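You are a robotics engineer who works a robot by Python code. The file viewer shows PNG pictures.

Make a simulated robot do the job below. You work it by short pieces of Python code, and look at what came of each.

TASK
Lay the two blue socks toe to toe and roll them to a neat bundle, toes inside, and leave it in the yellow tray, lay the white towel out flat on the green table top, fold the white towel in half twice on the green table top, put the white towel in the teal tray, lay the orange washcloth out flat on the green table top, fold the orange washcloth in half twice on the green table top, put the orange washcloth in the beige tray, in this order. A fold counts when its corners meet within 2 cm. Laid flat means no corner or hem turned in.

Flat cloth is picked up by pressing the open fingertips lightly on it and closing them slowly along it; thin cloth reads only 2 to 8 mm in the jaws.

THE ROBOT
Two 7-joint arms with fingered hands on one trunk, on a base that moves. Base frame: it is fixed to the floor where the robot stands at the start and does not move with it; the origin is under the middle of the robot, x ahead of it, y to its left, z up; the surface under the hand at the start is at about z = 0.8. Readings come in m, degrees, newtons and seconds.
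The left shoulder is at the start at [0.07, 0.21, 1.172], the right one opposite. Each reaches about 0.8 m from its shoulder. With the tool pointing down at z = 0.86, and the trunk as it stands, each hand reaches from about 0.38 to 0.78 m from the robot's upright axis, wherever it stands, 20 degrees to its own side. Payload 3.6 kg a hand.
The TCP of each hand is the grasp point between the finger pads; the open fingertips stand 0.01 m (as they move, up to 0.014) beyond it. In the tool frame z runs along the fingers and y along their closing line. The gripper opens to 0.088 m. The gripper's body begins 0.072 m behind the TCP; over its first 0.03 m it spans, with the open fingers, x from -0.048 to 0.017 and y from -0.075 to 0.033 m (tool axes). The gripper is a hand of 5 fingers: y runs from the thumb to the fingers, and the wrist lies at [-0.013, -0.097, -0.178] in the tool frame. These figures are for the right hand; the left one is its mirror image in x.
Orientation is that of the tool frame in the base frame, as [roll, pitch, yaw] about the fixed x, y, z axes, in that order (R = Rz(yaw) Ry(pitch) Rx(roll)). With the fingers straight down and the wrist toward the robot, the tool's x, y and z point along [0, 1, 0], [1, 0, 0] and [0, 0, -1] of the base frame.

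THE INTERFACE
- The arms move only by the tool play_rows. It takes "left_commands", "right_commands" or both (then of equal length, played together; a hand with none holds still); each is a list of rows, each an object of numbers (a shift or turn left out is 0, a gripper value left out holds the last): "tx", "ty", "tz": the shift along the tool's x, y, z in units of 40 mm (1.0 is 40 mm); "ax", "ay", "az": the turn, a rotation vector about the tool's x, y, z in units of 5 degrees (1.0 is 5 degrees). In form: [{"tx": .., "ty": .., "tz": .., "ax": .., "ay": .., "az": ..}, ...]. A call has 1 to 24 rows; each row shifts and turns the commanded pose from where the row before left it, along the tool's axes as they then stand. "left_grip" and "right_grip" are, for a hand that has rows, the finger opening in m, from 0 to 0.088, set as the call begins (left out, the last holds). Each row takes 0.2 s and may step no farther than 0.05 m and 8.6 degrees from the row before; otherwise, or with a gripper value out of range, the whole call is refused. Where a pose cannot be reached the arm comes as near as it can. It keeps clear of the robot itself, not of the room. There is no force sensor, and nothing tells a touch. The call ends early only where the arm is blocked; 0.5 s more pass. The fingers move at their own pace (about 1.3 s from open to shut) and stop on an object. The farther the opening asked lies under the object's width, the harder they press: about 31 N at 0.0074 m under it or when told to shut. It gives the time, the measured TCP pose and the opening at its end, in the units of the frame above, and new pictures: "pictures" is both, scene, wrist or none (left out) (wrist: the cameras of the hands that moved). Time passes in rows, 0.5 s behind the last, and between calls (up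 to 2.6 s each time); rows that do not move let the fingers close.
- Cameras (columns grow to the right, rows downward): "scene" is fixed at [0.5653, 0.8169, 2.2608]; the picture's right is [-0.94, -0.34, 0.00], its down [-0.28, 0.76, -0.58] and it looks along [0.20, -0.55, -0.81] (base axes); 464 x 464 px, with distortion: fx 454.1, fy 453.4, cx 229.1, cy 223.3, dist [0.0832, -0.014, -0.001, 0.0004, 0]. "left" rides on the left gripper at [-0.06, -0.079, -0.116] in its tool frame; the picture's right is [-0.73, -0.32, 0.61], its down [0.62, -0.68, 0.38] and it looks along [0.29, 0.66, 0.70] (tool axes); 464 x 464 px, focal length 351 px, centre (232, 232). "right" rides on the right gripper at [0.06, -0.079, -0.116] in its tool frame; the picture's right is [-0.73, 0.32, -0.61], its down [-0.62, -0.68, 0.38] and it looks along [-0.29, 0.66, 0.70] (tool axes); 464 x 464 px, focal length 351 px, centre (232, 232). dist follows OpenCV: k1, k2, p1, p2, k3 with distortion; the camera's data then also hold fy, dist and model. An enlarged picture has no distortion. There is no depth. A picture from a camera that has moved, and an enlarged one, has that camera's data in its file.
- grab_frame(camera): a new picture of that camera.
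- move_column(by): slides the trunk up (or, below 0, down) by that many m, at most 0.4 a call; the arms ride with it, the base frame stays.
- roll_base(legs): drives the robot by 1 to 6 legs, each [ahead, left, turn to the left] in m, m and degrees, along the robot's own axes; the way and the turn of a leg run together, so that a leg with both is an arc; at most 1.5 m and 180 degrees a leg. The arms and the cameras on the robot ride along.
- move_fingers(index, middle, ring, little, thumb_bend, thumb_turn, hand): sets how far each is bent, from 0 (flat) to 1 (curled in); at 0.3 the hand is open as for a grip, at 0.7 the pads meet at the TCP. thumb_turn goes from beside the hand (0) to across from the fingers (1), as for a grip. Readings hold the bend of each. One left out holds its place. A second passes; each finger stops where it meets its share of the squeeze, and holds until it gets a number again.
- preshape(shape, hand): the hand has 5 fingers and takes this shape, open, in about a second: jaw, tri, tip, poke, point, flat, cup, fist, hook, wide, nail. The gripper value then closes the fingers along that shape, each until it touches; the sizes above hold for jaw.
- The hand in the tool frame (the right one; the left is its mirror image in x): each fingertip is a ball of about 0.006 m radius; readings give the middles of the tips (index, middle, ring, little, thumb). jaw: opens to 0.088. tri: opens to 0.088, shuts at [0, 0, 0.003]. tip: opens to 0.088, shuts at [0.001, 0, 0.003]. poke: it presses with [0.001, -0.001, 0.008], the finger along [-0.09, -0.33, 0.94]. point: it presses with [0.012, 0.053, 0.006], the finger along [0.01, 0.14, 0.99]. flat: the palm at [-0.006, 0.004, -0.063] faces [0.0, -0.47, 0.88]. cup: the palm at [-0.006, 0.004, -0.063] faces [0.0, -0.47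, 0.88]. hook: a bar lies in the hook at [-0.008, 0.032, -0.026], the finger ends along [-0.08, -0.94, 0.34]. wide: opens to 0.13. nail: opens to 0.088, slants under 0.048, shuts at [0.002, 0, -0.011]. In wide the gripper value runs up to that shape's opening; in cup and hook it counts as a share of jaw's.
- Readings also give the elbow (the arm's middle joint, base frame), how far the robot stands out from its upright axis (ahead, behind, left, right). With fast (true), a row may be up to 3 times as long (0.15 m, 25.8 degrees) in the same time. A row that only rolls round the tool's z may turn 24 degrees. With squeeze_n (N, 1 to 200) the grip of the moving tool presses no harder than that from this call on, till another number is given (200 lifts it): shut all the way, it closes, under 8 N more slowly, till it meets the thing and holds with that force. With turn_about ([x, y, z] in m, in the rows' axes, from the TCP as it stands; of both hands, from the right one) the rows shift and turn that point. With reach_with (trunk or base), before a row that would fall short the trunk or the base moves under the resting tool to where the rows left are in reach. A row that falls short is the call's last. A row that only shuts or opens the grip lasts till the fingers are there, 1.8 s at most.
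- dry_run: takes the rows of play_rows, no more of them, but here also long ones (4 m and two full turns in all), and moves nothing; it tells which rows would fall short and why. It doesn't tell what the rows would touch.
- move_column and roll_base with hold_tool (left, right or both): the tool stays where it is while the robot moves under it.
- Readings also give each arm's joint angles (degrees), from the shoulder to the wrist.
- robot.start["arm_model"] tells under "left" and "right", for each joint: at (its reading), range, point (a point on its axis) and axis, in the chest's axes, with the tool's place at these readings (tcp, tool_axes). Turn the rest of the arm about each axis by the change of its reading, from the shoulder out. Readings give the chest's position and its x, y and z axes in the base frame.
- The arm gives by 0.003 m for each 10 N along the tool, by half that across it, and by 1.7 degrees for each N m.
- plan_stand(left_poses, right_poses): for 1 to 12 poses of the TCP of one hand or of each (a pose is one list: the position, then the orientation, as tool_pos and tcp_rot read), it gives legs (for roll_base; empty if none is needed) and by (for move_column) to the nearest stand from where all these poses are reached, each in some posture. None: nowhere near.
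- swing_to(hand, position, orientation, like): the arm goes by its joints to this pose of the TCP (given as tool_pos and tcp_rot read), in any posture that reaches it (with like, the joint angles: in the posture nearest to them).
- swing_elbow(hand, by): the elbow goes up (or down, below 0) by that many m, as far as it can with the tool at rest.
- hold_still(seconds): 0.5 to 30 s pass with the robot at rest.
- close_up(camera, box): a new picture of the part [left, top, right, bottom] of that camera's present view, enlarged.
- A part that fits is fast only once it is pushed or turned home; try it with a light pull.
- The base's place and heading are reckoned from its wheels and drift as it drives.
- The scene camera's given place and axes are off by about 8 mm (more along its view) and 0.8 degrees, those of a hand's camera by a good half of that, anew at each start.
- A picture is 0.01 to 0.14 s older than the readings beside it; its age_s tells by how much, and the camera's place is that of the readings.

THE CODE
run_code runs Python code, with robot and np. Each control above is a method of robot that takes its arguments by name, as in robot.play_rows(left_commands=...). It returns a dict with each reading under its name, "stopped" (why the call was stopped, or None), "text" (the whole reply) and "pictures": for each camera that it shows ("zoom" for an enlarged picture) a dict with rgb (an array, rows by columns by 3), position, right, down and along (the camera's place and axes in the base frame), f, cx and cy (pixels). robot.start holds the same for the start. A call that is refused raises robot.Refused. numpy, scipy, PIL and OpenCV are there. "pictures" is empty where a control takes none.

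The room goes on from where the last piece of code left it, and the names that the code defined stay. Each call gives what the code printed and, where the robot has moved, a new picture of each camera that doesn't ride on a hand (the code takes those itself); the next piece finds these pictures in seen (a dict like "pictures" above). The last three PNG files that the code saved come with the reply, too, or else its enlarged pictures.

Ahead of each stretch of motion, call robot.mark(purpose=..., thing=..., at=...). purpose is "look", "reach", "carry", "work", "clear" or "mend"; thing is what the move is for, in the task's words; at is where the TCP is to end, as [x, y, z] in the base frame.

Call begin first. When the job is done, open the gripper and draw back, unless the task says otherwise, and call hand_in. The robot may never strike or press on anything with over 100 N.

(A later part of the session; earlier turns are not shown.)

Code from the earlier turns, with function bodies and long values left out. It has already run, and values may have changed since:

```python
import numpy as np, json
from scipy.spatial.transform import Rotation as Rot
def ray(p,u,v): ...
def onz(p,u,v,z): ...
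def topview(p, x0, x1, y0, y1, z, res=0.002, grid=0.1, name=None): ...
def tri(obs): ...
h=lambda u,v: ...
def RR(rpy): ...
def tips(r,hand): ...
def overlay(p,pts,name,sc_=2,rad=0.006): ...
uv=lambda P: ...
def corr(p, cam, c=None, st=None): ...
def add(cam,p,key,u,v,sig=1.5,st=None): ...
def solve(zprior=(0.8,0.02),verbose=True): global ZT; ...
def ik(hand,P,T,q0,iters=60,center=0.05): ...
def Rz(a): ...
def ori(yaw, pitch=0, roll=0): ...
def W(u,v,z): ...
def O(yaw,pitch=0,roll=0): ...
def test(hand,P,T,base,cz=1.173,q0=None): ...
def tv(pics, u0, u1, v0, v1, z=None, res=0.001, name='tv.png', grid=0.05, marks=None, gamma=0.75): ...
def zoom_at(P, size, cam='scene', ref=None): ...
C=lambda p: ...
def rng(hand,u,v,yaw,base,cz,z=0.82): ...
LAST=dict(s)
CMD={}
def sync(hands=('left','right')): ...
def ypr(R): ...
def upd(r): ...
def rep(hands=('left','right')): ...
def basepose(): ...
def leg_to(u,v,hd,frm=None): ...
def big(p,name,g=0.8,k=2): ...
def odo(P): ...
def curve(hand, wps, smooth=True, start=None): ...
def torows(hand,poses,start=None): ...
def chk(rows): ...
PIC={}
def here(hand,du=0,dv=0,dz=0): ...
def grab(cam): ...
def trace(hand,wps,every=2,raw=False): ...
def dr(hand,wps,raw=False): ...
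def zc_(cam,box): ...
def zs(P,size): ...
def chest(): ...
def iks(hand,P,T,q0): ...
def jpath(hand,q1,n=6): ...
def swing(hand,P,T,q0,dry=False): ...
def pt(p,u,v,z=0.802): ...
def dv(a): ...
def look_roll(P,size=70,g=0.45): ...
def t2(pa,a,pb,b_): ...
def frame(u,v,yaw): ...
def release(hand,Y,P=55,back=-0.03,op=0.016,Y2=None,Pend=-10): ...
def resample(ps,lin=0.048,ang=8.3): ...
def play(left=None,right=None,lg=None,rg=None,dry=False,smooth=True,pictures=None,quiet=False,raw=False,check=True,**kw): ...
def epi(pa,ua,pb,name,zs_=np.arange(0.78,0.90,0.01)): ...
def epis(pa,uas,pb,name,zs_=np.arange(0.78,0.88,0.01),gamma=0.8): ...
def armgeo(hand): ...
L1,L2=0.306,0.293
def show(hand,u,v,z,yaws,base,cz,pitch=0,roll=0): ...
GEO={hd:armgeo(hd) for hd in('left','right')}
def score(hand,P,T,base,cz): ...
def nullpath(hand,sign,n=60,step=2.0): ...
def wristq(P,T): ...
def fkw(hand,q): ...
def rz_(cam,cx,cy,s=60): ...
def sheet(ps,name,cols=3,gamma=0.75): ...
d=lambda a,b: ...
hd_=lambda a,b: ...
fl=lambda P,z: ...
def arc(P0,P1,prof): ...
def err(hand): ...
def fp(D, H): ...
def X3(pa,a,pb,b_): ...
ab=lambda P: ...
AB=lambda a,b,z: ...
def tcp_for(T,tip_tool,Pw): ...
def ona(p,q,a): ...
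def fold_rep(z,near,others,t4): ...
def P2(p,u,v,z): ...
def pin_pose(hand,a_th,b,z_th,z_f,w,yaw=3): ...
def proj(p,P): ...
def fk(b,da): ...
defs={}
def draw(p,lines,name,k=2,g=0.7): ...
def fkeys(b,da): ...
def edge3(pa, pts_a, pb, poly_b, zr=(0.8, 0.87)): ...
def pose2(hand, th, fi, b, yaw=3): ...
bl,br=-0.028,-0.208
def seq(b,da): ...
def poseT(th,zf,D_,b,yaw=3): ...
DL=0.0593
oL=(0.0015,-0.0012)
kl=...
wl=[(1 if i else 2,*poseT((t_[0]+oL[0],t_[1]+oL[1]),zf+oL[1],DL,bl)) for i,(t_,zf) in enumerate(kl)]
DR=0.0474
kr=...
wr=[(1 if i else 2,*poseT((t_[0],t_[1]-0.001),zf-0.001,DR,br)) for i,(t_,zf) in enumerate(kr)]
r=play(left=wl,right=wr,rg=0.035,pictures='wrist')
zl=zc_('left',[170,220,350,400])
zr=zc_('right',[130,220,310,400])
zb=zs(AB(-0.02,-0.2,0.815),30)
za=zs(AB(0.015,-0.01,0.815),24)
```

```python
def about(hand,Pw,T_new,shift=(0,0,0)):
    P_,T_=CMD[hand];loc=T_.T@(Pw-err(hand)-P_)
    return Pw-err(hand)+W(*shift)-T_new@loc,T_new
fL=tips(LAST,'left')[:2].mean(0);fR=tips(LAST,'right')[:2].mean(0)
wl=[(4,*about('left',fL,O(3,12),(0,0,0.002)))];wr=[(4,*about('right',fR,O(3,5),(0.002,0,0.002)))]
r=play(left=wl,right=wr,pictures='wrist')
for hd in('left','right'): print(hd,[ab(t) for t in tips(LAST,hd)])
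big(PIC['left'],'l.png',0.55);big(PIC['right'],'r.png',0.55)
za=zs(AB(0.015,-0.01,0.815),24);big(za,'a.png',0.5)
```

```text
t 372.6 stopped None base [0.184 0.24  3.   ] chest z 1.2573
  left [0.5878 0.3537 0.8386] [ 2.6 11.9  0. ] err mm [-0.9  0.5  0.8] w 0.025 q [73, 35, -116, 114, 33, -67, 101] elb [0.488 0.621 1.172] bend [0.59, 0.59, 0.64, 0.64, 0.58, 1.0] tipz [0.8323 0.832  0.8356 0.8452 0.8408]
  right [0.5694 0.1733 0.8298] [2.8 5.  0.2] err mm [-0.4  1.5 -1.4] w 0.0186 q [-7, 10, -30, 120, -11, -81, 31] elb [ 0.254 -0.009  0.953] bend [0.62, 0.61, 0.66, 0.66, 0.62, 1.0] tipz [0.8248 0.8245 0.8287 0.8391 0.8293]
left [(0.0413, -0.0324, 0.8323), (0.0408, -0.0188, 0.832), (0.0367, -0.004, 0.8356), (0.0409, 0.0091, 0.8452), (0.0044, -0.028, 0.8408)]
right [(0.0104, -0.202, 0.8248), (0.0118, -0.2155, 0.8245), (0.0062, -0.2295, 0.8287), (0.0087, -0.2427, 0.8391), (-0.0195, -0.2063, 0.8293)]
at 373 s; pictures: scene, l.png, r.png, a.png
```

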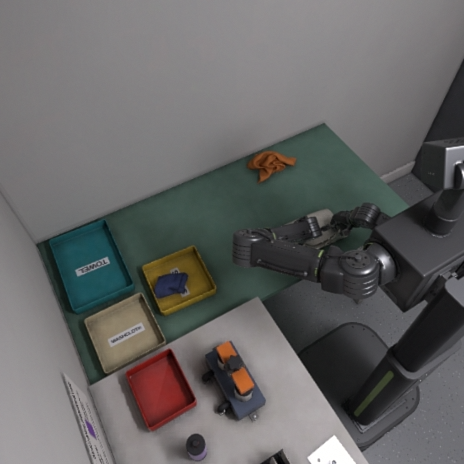

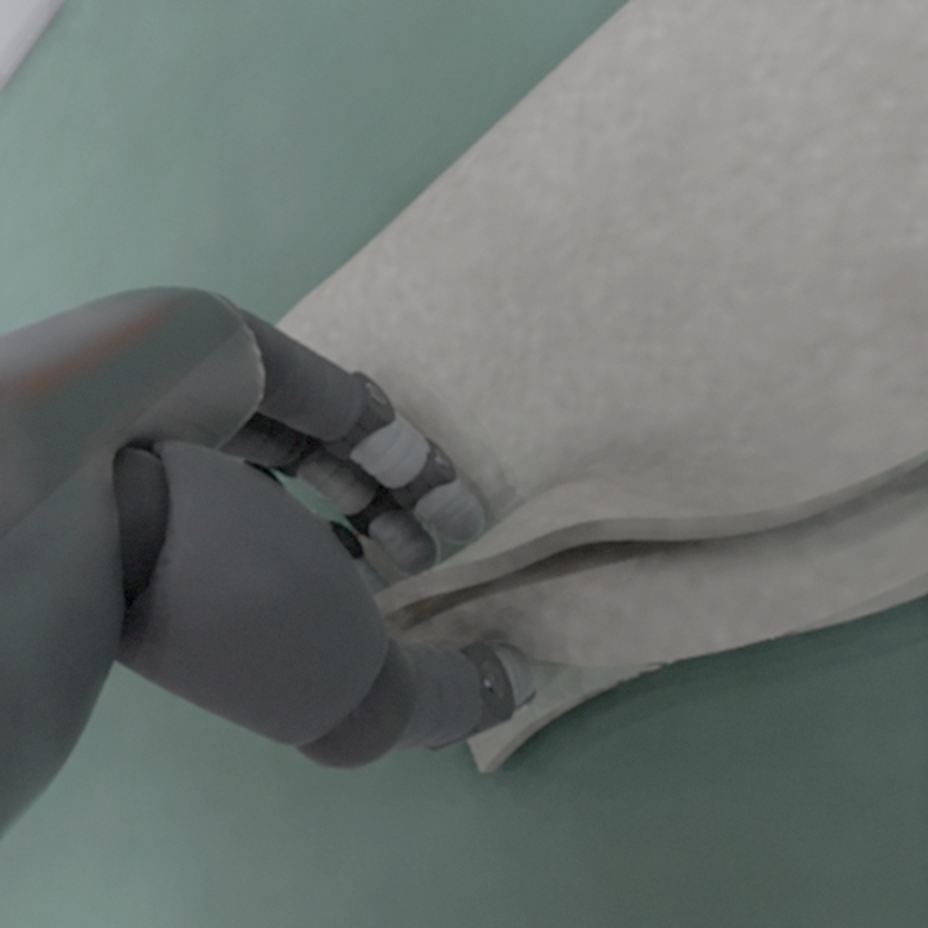

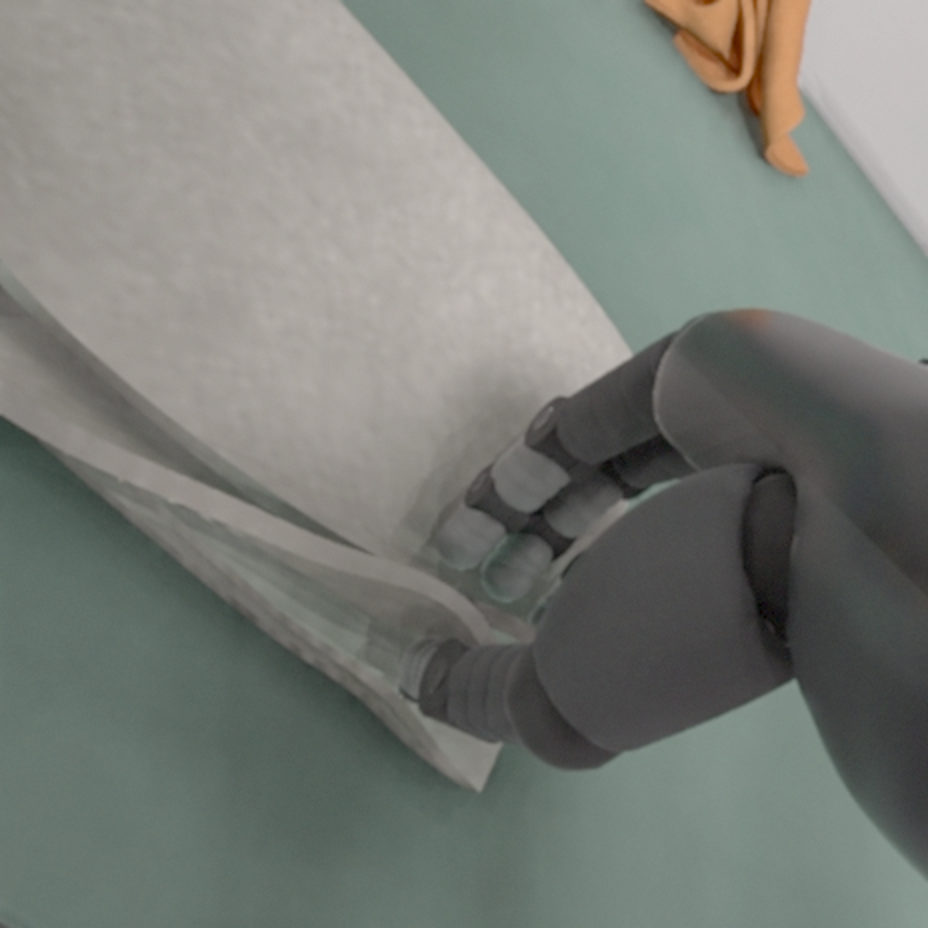

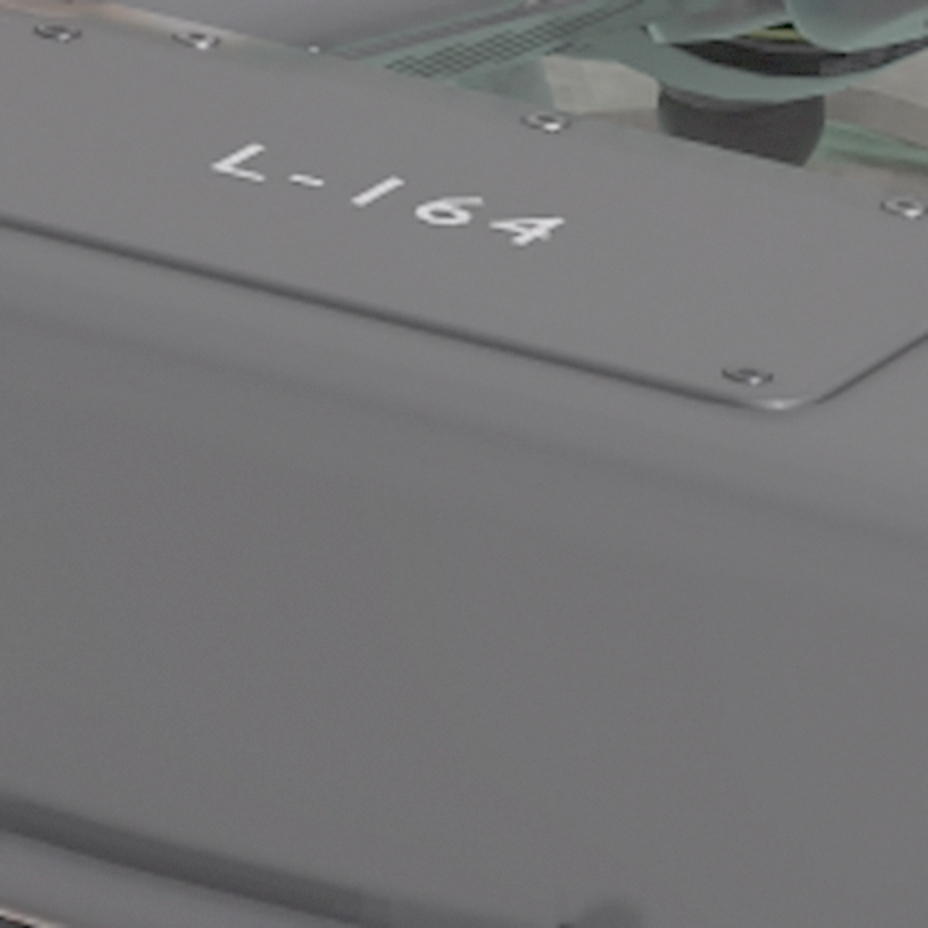

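```python
zl=zc_('left',[215,275,355,415]);big(zl,'a.png',0.6)
zr=zc_('right',[130,260,280,410]);big(zr,'b.png',0.6)
for z in(0.803,0.81,0.82):print(z,ab(P2(PIC['left'],487,768,z)),ab(P2(PIC['left'],560,718,z)),ab(P2(PIC['left'],620,683,z)),ab(P2(PIC['left'],900,608,z)),ab(P2(PIC['right'],480,792,z)),ab(P2(PIC['right'],200,585,z)))
```

```text
0.803 (0.0003, 0.0047, 0.803) (0.0003, -0.0187, 0.803) (-0.0009, -0.0357, 0.803) (-0.0184, -0.0914, 0.803) (-0.024, -0.2443, 0.803) (-0.0202, -0.1629, 0.803)
0.81 (-0.0009, 0.0007, 0.81) (-0.001, -0.0216, 0.81) (-0.0021, -0.0379, 0.81) (-0.0188, -0.0912, 0.81) (-0.0261, -0.2397, 0.81) (-0.0225, -0.1621, 0.81)
0.82 (-0.0026, -0.0051, 0.82) (-0.0027, -0.0259, 0.82) (-0.0037, -0.0411, 0.82) (-0.0194, -0.0909, 0.82) (-0.0291, -0.2331, 0.82) (-0.0258, -0.161, 0.82)
at 373 s; pictures: a.png, b.png
```

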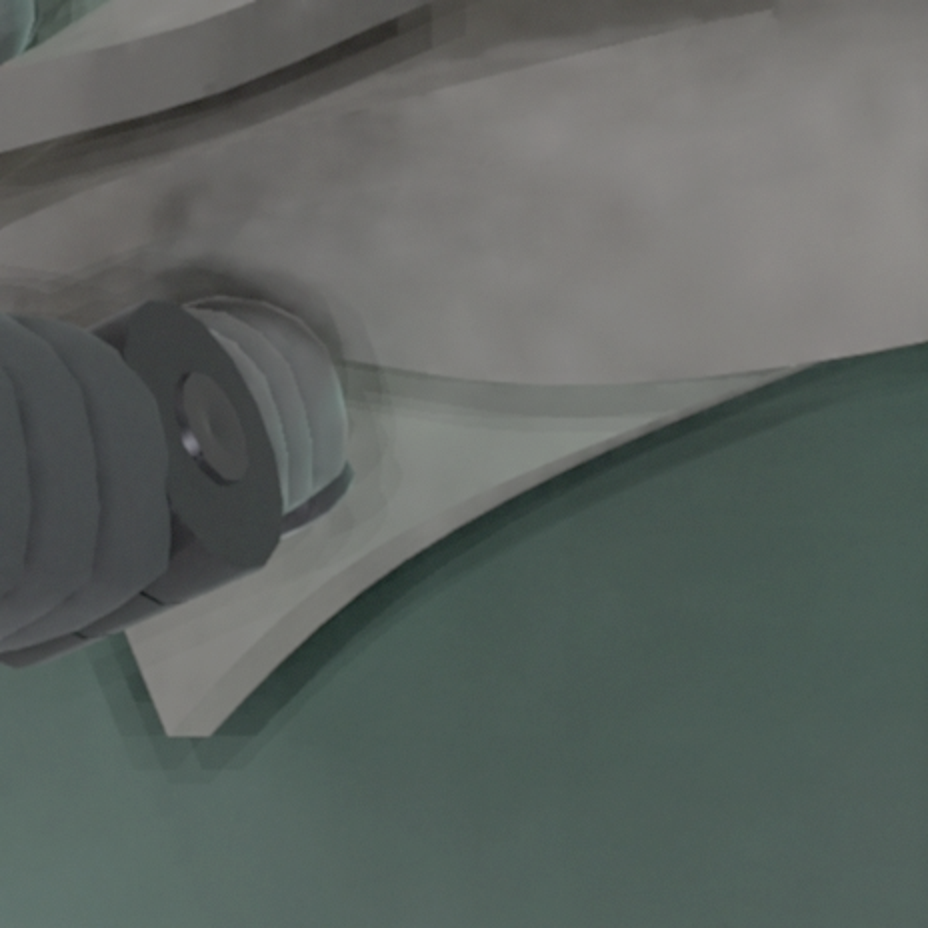

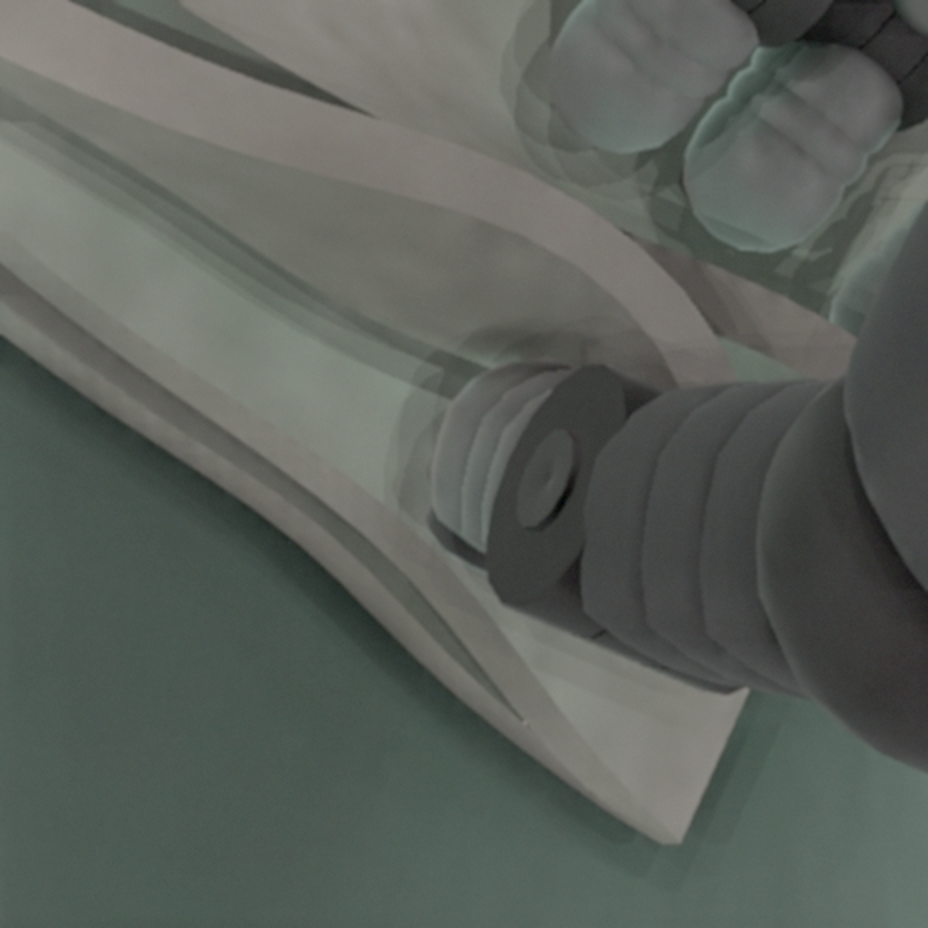

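```python
P_,T_=CMD['left']
r=play(left=[(2,P_-T_[:,1]*0.009+W(0,0,-0.001),T_),(1,P_-T_[:,1]*0.009+W(0,0,-0.001),T_)],lg=0.043,pictures='wrist')
for hd in('left','right'): print(hd,[ab(t) for t in tips(LAST,hd)])
big(PIC['left'],'l.png',0.55)
zl=zc_('left',[215,275,375,435]);big(zl,'a.png',0.6)
```

```text
t 373.6 stopped None base [0.184 0.24  3.   ] chest z 1.2573
  left [0.5814 0.3547 0.8396] [ 2.6 11.8  0. ] err mm [1.6 2.  0.9] w 0.0413 q [73, 35, -116, 116, 32, -68, 102] elb [0.487 0.621 1.166] bend [0.51, 0.51, 0.51, 0.51, 0.52, 1.0] tipz [0.8309 0.8305 0.8339 0.8434 0.8434]
left [(0.0431, -0.0311, 0.8309), (0.0435, -0.0178, 0.8305), (0.0453, -0.003, 0.8339), (0.0487, 0.0098, 0.8434), (-0.0101, -0.0254, 0.8434)]
right [(0.0103, -0.2019, 0.8248), (0.0103, -0.2156, 0.824), (0.0053, -0.2301, 0.8293), (0.0078, -0.2421, 0.8392), (-0.0196, -0.2061, 0.8293)]
at 374 s; pictures: scene, l.png, a.png
```

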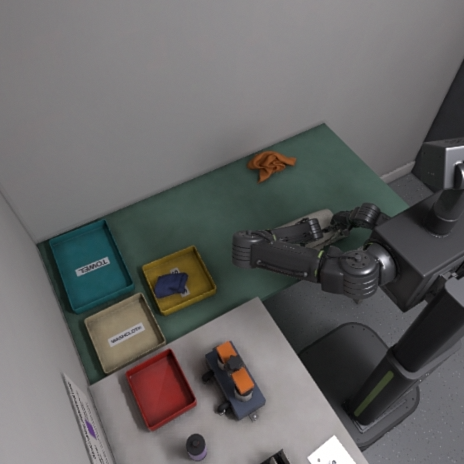

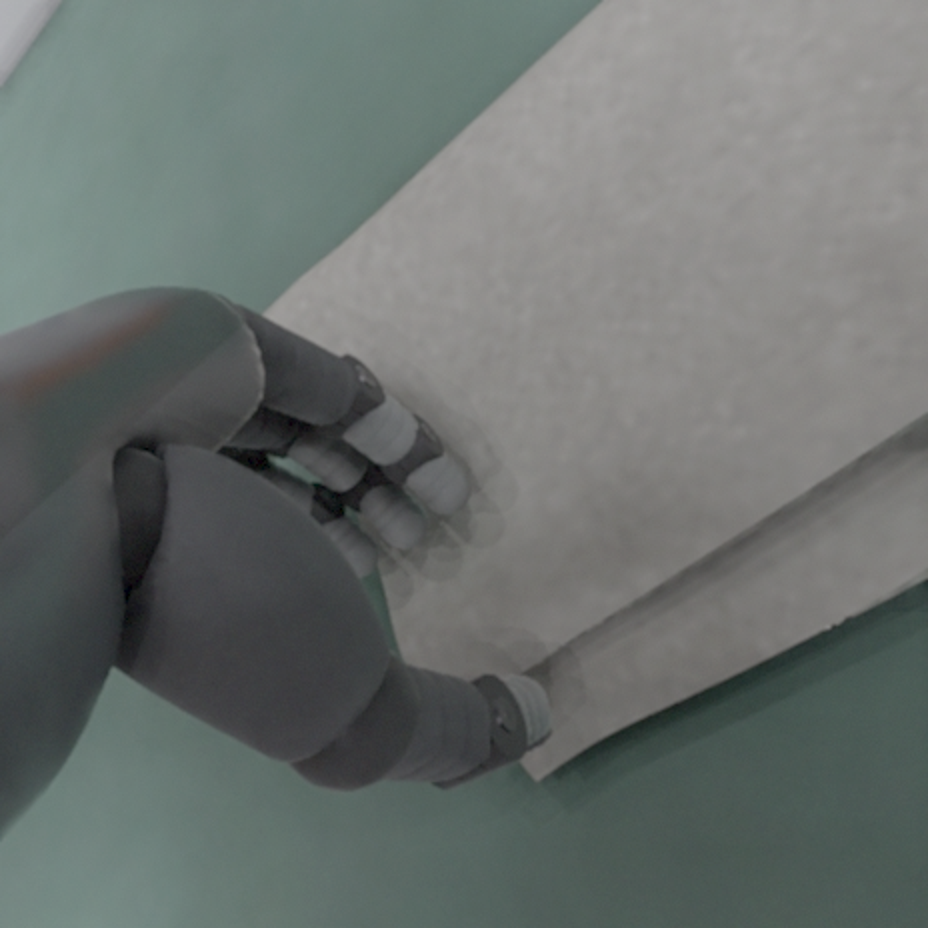

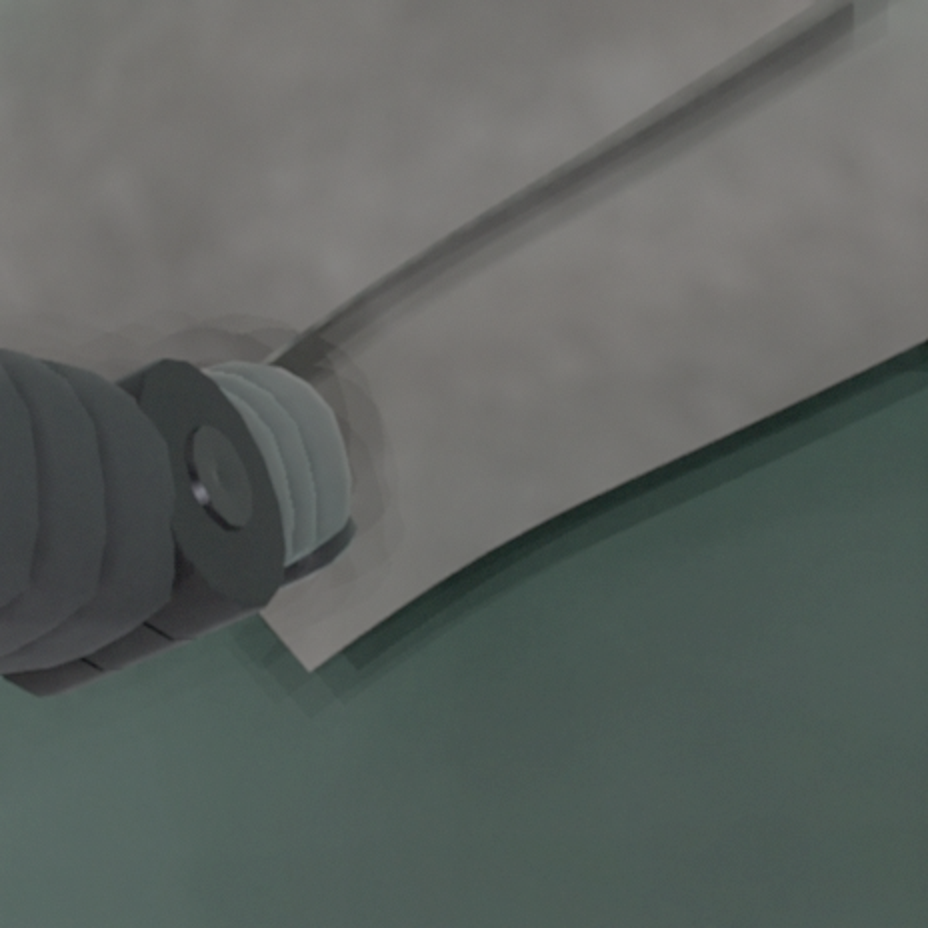

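```python
p=PIC['left']
for z in(0.808,0.812,0.816):print(z,'T2',ab(P2(p,540,781,z)),'inner',ab(P2(p,610,734,z)),ab(P2(p,750,667,z)),ab(P2(p,920,581,z)))
for z in(0.82,0.824):print(z,'outer',ab(P2(p,535,664,z)),ab(P2(p,700,560,z)),ab(P2(p,920,418,z)),'hem',ab(P2(p,380,585,z)),ab(P2(p,398,650,z)))
ps=grab('scene');zt=zs(AB(0.05,-0.10,0.82),100);big(zt,'z.png',0.6);big(grab('right'),'r.png',0.6)
```

```text
0.808 T2 (-0.0175, -0.0065, 0.808) inner (-0.0174, -0.027, 0.808) (-0.0215, -0.0606, 0.808) (-0.025, -0.0958, 0.808)
0.812 T2 (-0.018, -0.0085, 0.812) inner (-0.0179, -0.0285, 0.812) (-0.0219, -0.0613, 0.812) (-0.0253, -0.0956, 0.812)
0.816 T2 (-0.0185, -0.0105, 0.816) inner (-0.0184, -0.03, 0.816) (-0.0222, -0.0619, 0.816) (-0.0256, -0.0953, 0.816)
0.82 outer (0.0015, -0.0246, 0.82) (-0.0011, -0.0672, 0.82) (-0.0035, -0.1141, 0.82) hem (0.0417, 0.0026, 0.82) (0.0243, 0.0058, 0.82)
0.824 outer (0.0005, -0.0263, 0.824) (-0.0021, -0.0677, 0.824) (-0.0044, -0.1133, 0.824) hem (0.0395, 0.0002, 0.824) (0.0226, 0.0033, 0.824)
at 374 s; pictures: z.png, r.png
```

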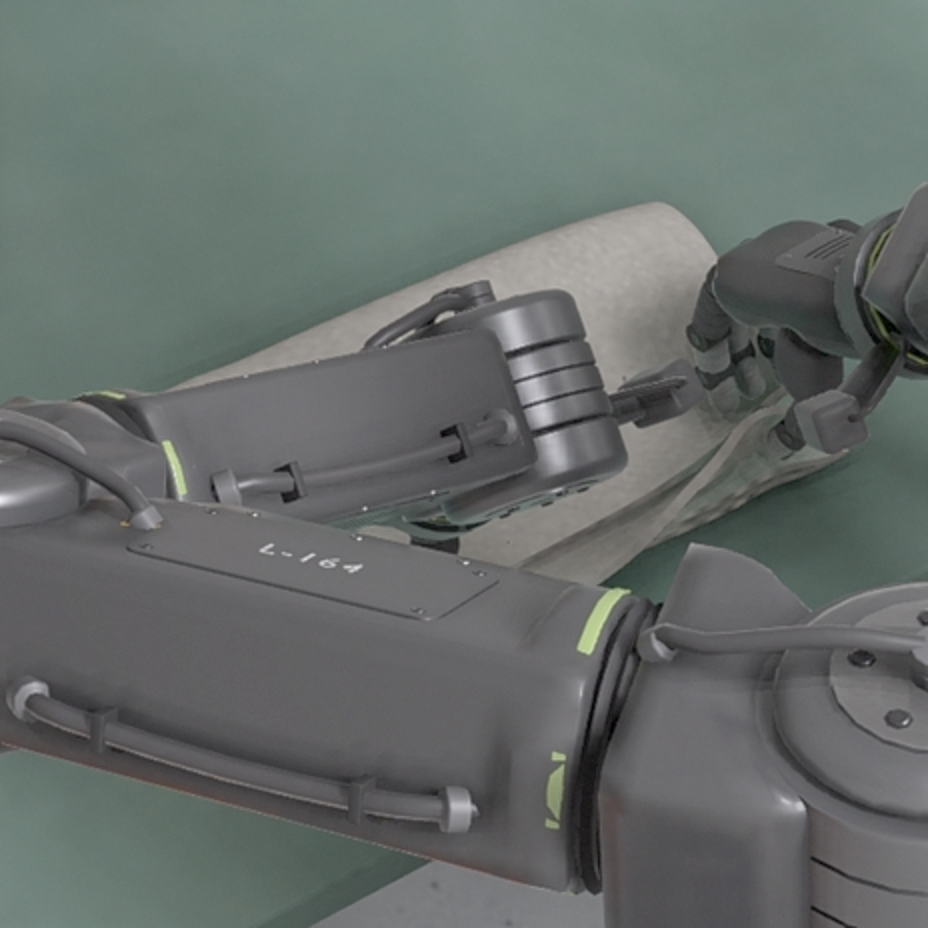

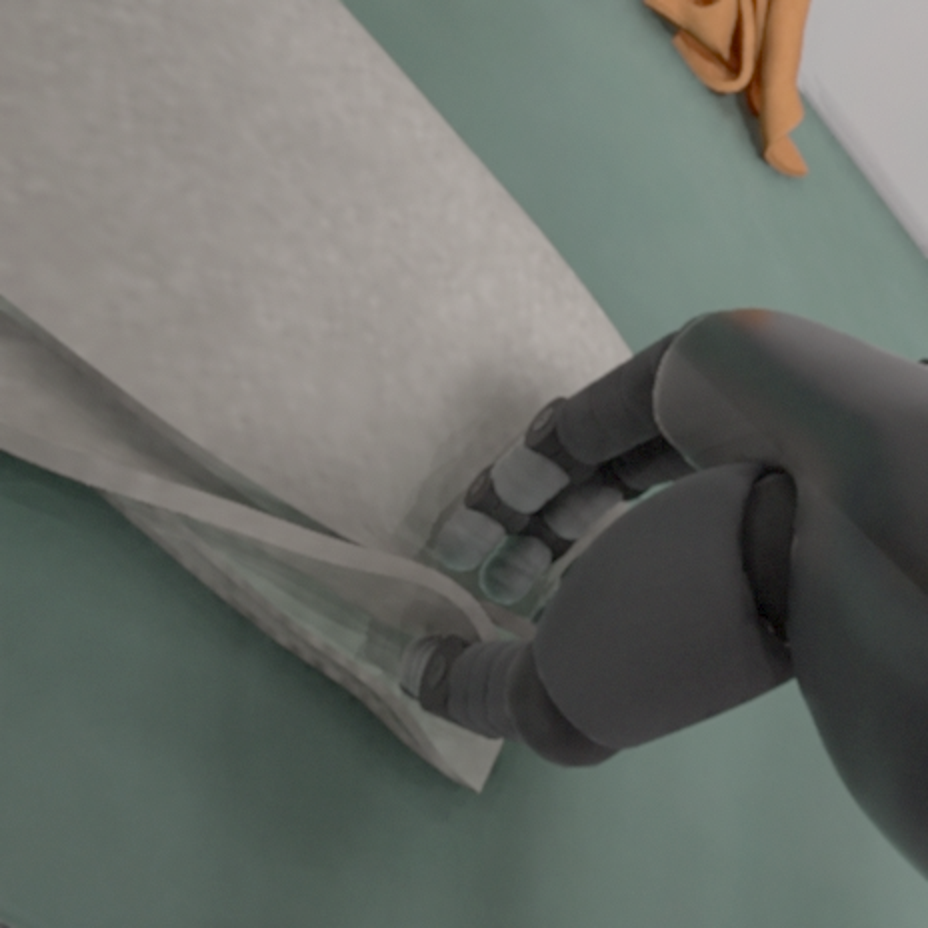

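```python
def thumb_at(hand,a,b,z,p_,yaw=3,comp=(0,0)):
    T_=O(yaw,p_);loc=np.array(LAST[hand+'_fingertips'][4])
    return AB(a+comp[0],b,z+comp[1])-T_@loc,T_
bl=-0.034
wl=[(2,*thumb_at('left',-0.022,bl,0.845,0)),(4,*thumb_at('left',-0.034,bl,0.822,-30)),(3,*thumb_at('left',-0.031,bl,0.8065,-34)),(1,*thumb_at('left',-0.030,bl,0.805,-34))]
r=play(left=wl,pictures='wrist')
print([ab(t) for t in tips(LAST,'left')])
zl=zc_('left',[200,260,360,420]);big(zl,'a.png',0.55)
za=zs(AB(-0.005,-0.02,0.815),24);big(za,'b.png',0.5)
```

```text
Traceback (most recent call last):
  File "code226", line 7, in <module>
    r=play(left=wl,pictures='wrist')
  File "code76", line 28, in play
    if 'every row' not in t: raise RuntimeError('not played: '+t)
                             ^^^^^^^^^^^^^^^^^^^^^^^^^^^^^^^^^^^^
RuntimeError: not played: left hand would fall short: row 4, 5, 6, 8 (row 4: joint 3, 6 at its end (1 is at the shoulder); short by 0.006 m and 7.0 degrees; another posture of the arm reaches the last pose; with reach_with the robot looks for a place from which the rows are in reach)
at 374 s; pictures: scene
```

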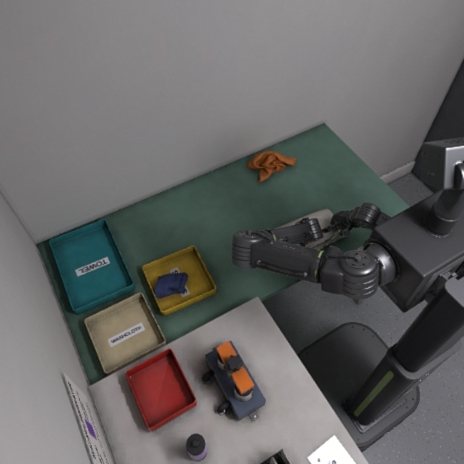

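```python
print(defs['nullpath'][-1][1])
def bendprof(hand,P,T,base=None,cz=None):
    base=basepose() if base is None else base;cz=LAST['chest position'][2] if cz is None else cz
    S,_,_,wt,ax=GEO[hand];ax=ax*np.sign(ax[2]);Rb=Rz(base[2]-40);c=W(base[0],base[1],cz)
    Pw=Rb.T@(P+T@wt-c);a_=Rb.T@T@ax;d_=Pw-S;D_=np.linalg.norm(d_)
    n=d_/D_;x=(L1**2-L2**2+D_*D_)/(2*D_);r_=np.sqrt(max(0,L1**2-x*x))
    e1=np.array([0,0,-1.]);e1-=n*(e1@n);e1/=np.linalg.norm(e1);sg=1 if hand=='left' else -1
    e2=np.cross(n,e1)
    if e2@np.cross([0,0,1.],n)*sg<0:e2=-e2
    out=[]
    for ph in np.radians(np.arange(10,141,15)):
        E=S+n*x+r_*(np.cos(ph)*e1+np.sin(ph)*e2)
        out.append((round(float((c+Rb@E)[2]),2),int(np.degrees(np.arccos((Pw-E)@a_/np.linalg.norm(Pw-E))))))
    return round(float(D_),3),out
print(bendprof('left',*CMD['left']))
for a_,z_,p_ in[(-0.015,0.845,5),(-0.022,0.845,0),(-0.03,0.83,-10),(-0.031,0.806,-20),(-0.031,0.806,-34)]:
    print(a_,z_,p_,bendprof('left',*thumb_at('left',a_,bl,z_,p_)))
```

```text
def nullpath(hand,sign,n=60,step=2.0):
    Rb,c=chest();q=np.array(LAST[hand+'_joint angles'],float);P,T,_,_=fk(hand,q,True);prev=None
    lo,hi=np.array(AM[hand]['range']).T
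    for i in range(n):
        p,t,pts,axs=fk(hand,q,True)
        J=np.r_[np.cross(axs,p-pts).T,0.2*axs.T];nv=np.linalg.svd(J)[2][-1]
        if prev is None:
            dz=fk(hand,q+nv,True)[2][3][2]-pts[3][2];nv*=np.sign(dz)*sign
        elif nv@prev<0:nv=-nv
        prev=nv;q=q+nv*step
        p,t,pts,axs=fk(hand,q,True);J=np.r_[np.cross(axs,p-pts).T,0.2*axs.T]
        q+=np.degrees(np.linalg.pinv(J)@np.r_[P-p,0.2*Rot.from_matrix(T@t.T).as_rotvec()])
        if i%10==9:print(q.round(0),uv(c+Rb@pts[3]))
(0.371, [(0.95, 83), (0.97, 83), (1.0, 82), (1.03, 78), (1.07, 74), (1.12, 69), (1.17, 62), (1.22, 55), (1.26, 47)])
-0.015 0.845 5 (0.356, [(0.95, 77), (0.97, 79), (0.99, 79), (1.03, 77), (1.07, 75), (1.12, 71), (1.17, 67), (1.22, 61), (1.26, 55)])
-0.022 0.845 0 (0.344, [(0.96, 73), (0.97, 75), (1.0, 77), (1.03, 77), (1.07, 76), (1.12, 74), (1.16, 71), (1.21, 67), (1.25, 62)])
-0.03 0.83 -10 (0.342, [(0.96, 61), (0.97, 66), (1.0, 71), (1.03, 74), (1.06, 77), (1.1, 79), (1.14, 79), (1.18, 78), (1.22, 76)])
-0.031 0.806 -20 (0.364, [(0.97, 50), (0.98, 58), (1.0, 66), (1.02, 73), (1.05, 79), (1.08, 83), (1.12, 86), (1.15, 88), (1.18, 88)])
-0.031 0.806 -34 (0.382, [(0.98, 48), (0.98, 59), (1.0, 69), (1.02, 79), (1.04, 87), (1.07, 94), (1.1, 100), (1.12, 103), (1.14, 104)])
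at 374 s; pictures: none, as the robot has not moved
```

```python
r=play(left=wl[:1],quiet=True)
r=upd(robot.swing_elbow(hand='left',by=-0.17));print(r['stopped']);rep(('left',))
r=play(left=wl[1:],pictures='wrist')
print([ab(t) for t in tips(LAST,'left')])
zl=zc_('left',[200,260,360,420]);big(zl,'a.png',0.55)
za=zs(AB(-0.005,-0.02,0.815),24);big(za,'b.png',0.5)
```

```text
None
t 375.6 stopped None base [0.184 0.24  3.   ] chest z 1.2577
  left [0.5685 0.3482 0.8477] [2.6 0.  0.1] err mm [-1.7  2.5  0.7] w 0.0417 q [59, 38, -107, 122, 11, -81, 101] elb [0.451 0.635 1.121] bend [0.51, 0.51, 0.51, 0.51, 0.52, 1.0] tipz [0.8444 0.844  0.8477 0.8578 0.8457]
Traceback (most recent call last):
  File "code228", line 4, in <module>
    r=play(left=wl[1:],pictures='wrist')
  File "code76", line 28, in play
    if 'every row' not in t: raise RuntimeError('not played: '+t)
                             ^^^^^^^^^^^^^^^^^^^^^^^^^^^^^^^^^^^^
RuntimeError: not played: left hand would fall short: row 2, 3, 4, 6 (row 2: joint 3, 6 at its end (1 is at the shoulder); short by 0.006 m and 7.0 degrees; another posture of the arm reaches the last pose; with reach_with the robot looks for a place from which the rows are in reach)
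at 376 s; pictures: scene
```

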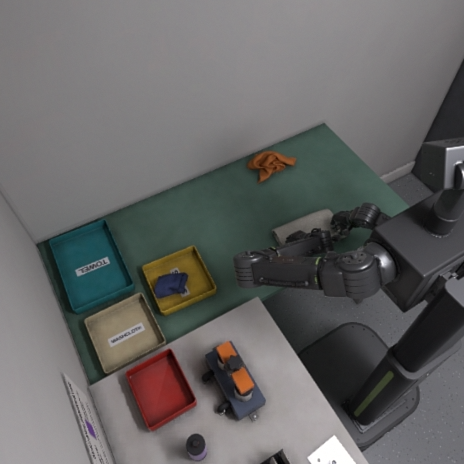

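```python
def j6prof(hand,P,T,sign=-1,n=45,step=3.0):
    Rb,c=chest();q=np.array(LAST[hand+'_joint angles'],float);Pc=Rb.T@(P-c);Tc=Rb.T@T;prev=None;out=[]
    for i in range(n+12):
        p,t,pts,axs=fk(hand,q,True);J=np.r_[np.cross(axs,p-pts).T,0.2*axs.T]
        if i>=12:
            nv=np.linalg.svd(J)[2][-1]
            if prev is None: nv*=np.sign(fk(hand,q+nv,True)[2][3][2]-pts[3][2])*sign
            elif nv@prev<0:nv=-nv
            prev=nv;q=q+nv*step
            p,t,pts,axs=fk(hand,q,True);J=np.r_[np.cross(axs,p-pts).T,0.2*axs.T]
        q+=0.7*np.degrees(np.linalg.pinv(J)@np.r_[Pc-p,0.2*Rot.from_matrix(Tc@t.T).as_rotvec()])
        if i>=12: out.append((round(float((c+Rb@pts[3])[2]),2),int(round(q[5]))))
    return min(o[1] for o in out),out[::6]
print(j6prof('left',*CMD['left']))
P0,T0=CMD['left']
for dz in(0,-0.01):
  for y_,p_,r_ in[(3,0,0),(3,-5,0),(3,4,0),(-10,0,0),(15,0,0),(3,0,-10),(3,-5,-10),(3,-10,-12),(3,0,10)]:
    print(dz,y_,p_,r_,j6prof('left',P0+W(0,0,dz),O(y_,p_,r_))[0])
```

```text
(-84, [(1.11, -81), (1.08, -83), (1.05, -84), (1.03, -84), (1.0, -84), (0.98, -83), (0.96, -81), (0.95, -79)])
0 3 0 0 -84
0 3 -5 0 -83
0 3 4 0 -86
0 -10 0 0 -75
0 15 0 0 -93
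0 3 0 -10 -73
0 3 -5 -10 -72
0 3 -10 -12 -73
0 3 0 10 -95
-0.01 3 0 0 -82
-0.01 3 -5 0 -82
-0.01 3 4 0 -84
-0.01 -10 0 0 -73
-0.01 15 0 0 -92
-0.01 3 0 -10 -71
-0.01 3 -5 -10 -71
-0.01 3 -10 -12 -72
-0.01 3 0 10 -93
at 376 s; pictures: none, as the robot has not moved
```

```python
r=play(left=[(2,P0+W(-0.003,0,-0.003),O(-2,-6,-5))],quiet=True)
r=upd(robot.swing_elbow(hand='left',by=-0.13));print(r['stopped']);rep(('left',))
def thumb_at(hand,a,b,z,p_,yaw=3,roll=0,comp=(0,0)):
    T_=O(yaw,p_,roll);loc=np.array(LAST[hand+'_fingertips'][4])
    return AB(a+comp[0],b,z+comp[1])-T_@loc,T_
bl=-0.036
wl=[(3,*thumb_at('left',-0.034,bl,0.822,-28,0,-3)),(3,*thumb_at('left',-0.031,bl,0.8065,-34,0,-2)),(1,*thumb_at('left',-0.030,bl,0.805,-34,0,-2))]
r=play(left=wl,pictures='wrist')
print([ab(t) for t in tips(LAST,'left')])
zl=zc_('left',[200,260,360,420]);big(zl,'a.png',0.55)
za=zs(AB(-0.005,-0.02,0.815),24);big(za,'b.png',0.5)
```

```text
None
t 378.4 stopped None base [0.184 0.24  3.   ] chest z 1.2572
  left [0.5666 0.3488 0.8455] [-2.2 -6.  -5.2] err mm [-0.6  3.2  1.5] w 0.0418 q [2, 33, -47, 124, -8, -69, 56] elb [0.266 0.604 0.991] bend [0.51, 0.51, 0.51, 0.51, 0.52, 1.0] tipz [0.8454 0.8439 0.8463 0.8552 0.8406]
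t 380.5 stopped None base [0.184 0.24  3.   ] chest z 1.2577
  left [0.5546 0.343  0.8239] [ -0.4 -34.   -1.9] err mm [-1.9  0.6  1.5] w 0.0407 q [-14, 28, -48, 113, -64, -49, 84] elb [0.187 0.573 0.983] bend [0.51, 0.51, 0.51, 0.51, 0.51, 1.0] tipz [0.8362 0.8356 0.8387 0.8473 0.8071]
[(0.0139, -0.0421, 0.8362), (0.0153, -0.0289, 0.8356), (0.0149, -0.0139, 0.8387), (0.0112, -0.0006, 0.8473), (-0.0297, -0.0354, 0.8071)]
at 380 s; pictures: scene, a.png, b.png
```

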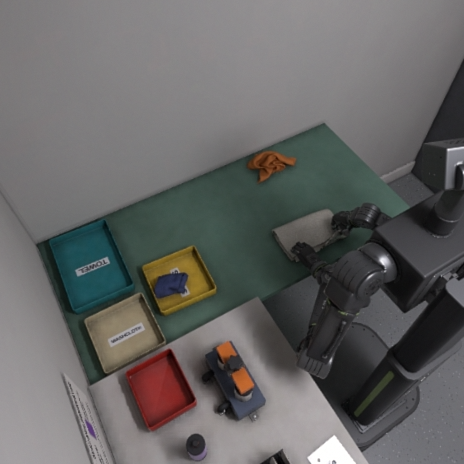

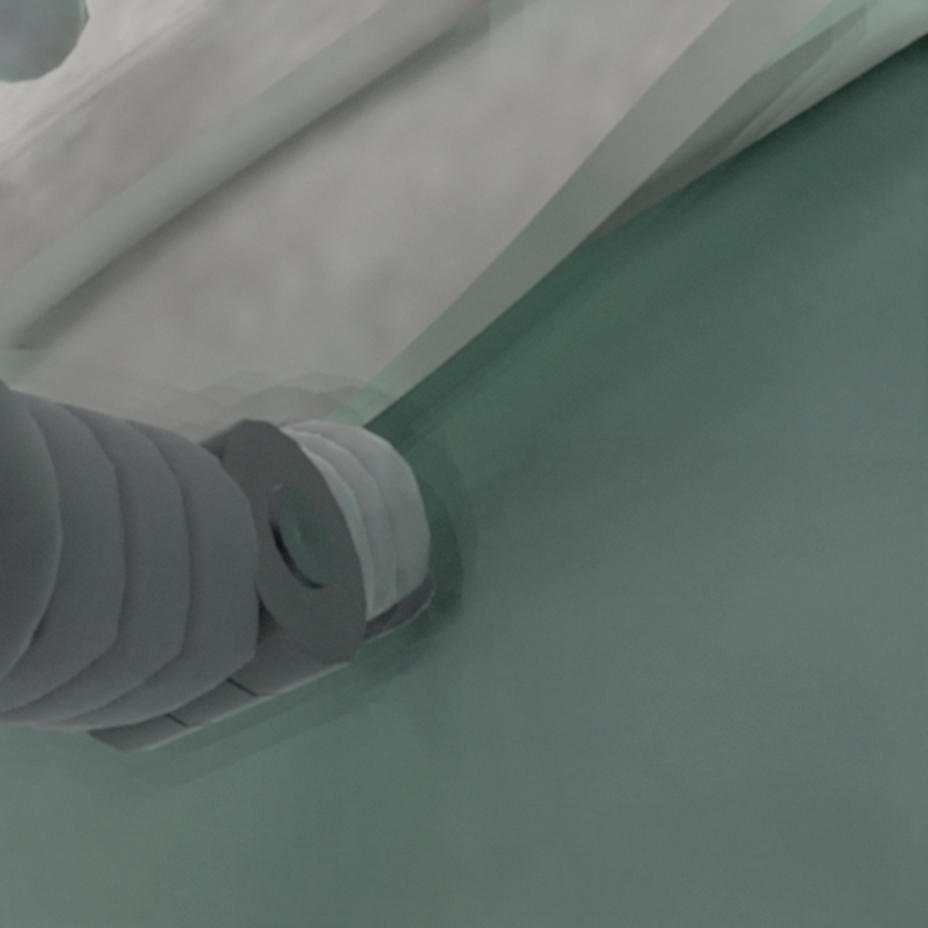

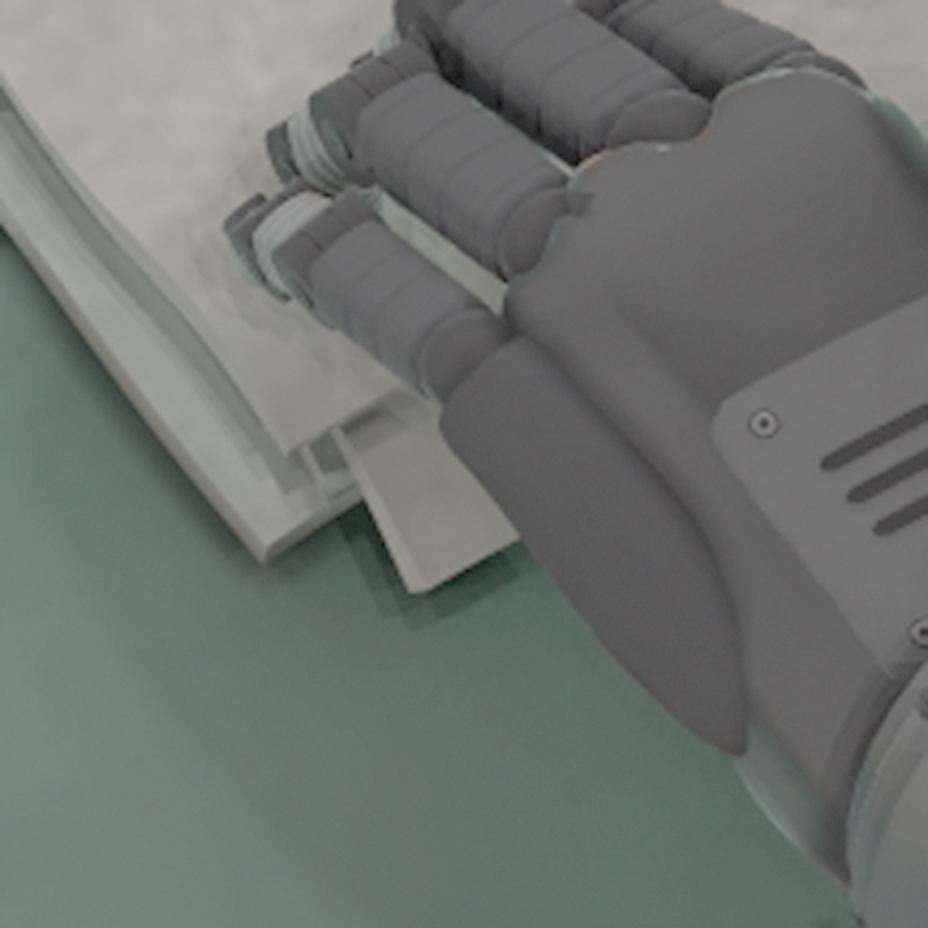

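```python
cp=(0.0005,-0.0012)
wl=[(2,*thumb_at('left',-0.0215,bl,0.8065,-34,0,-2,cp)),(1,*thumb_at('left',-0.0195,bl,0.812,-34,0,-2,cp)),(1,*thumb_at('left',-0.0175,bl,0.820,-33,0,-2,cp)),(1,*thumb_at('left',-0.012,bl,0.8255,-31,0,-2,cp)),(2,*thumb_at('left',-0.004,bl,0.828,-26,0,-2,cp))]
r=play(left=wl,pictures='wrist')
print([ab(t) for t in tips(LAST,'left')])
big(PIC['left'],'a.png',0.55)
za=zs(AB(0.0,-0.02,0.82),24);big(za,'b.png',0.5)
```

```text
t 382.6 stopped None base [0.184 0.24  3.   ] chest z 1.2588
  left [0.5824 0.346  0.8412] [ -0.3 -26.   -1.8] err mm [-0.5  2.1  0.6] w 0.0432 q [-7, 29, -47, 118, -41, -55, 69] elb [0.225 0.583 0.98 ] bend [0.51, 0.51, 0.51, 0.51, 0.5, 1.0] tipz [0.85   0.8494 0.8527 0.8618 0.8275]
[(0.0433, -0.0408, 0.85), (0.0446, -0.0276, 0.8494), (0.0447, -0.0127, 0.8527), (0.0423, 0.0006, 0.8618), (-0.0055, -0.0342, 0.8275)]
at 383 s; pictures: scene, a.png, b.png
```

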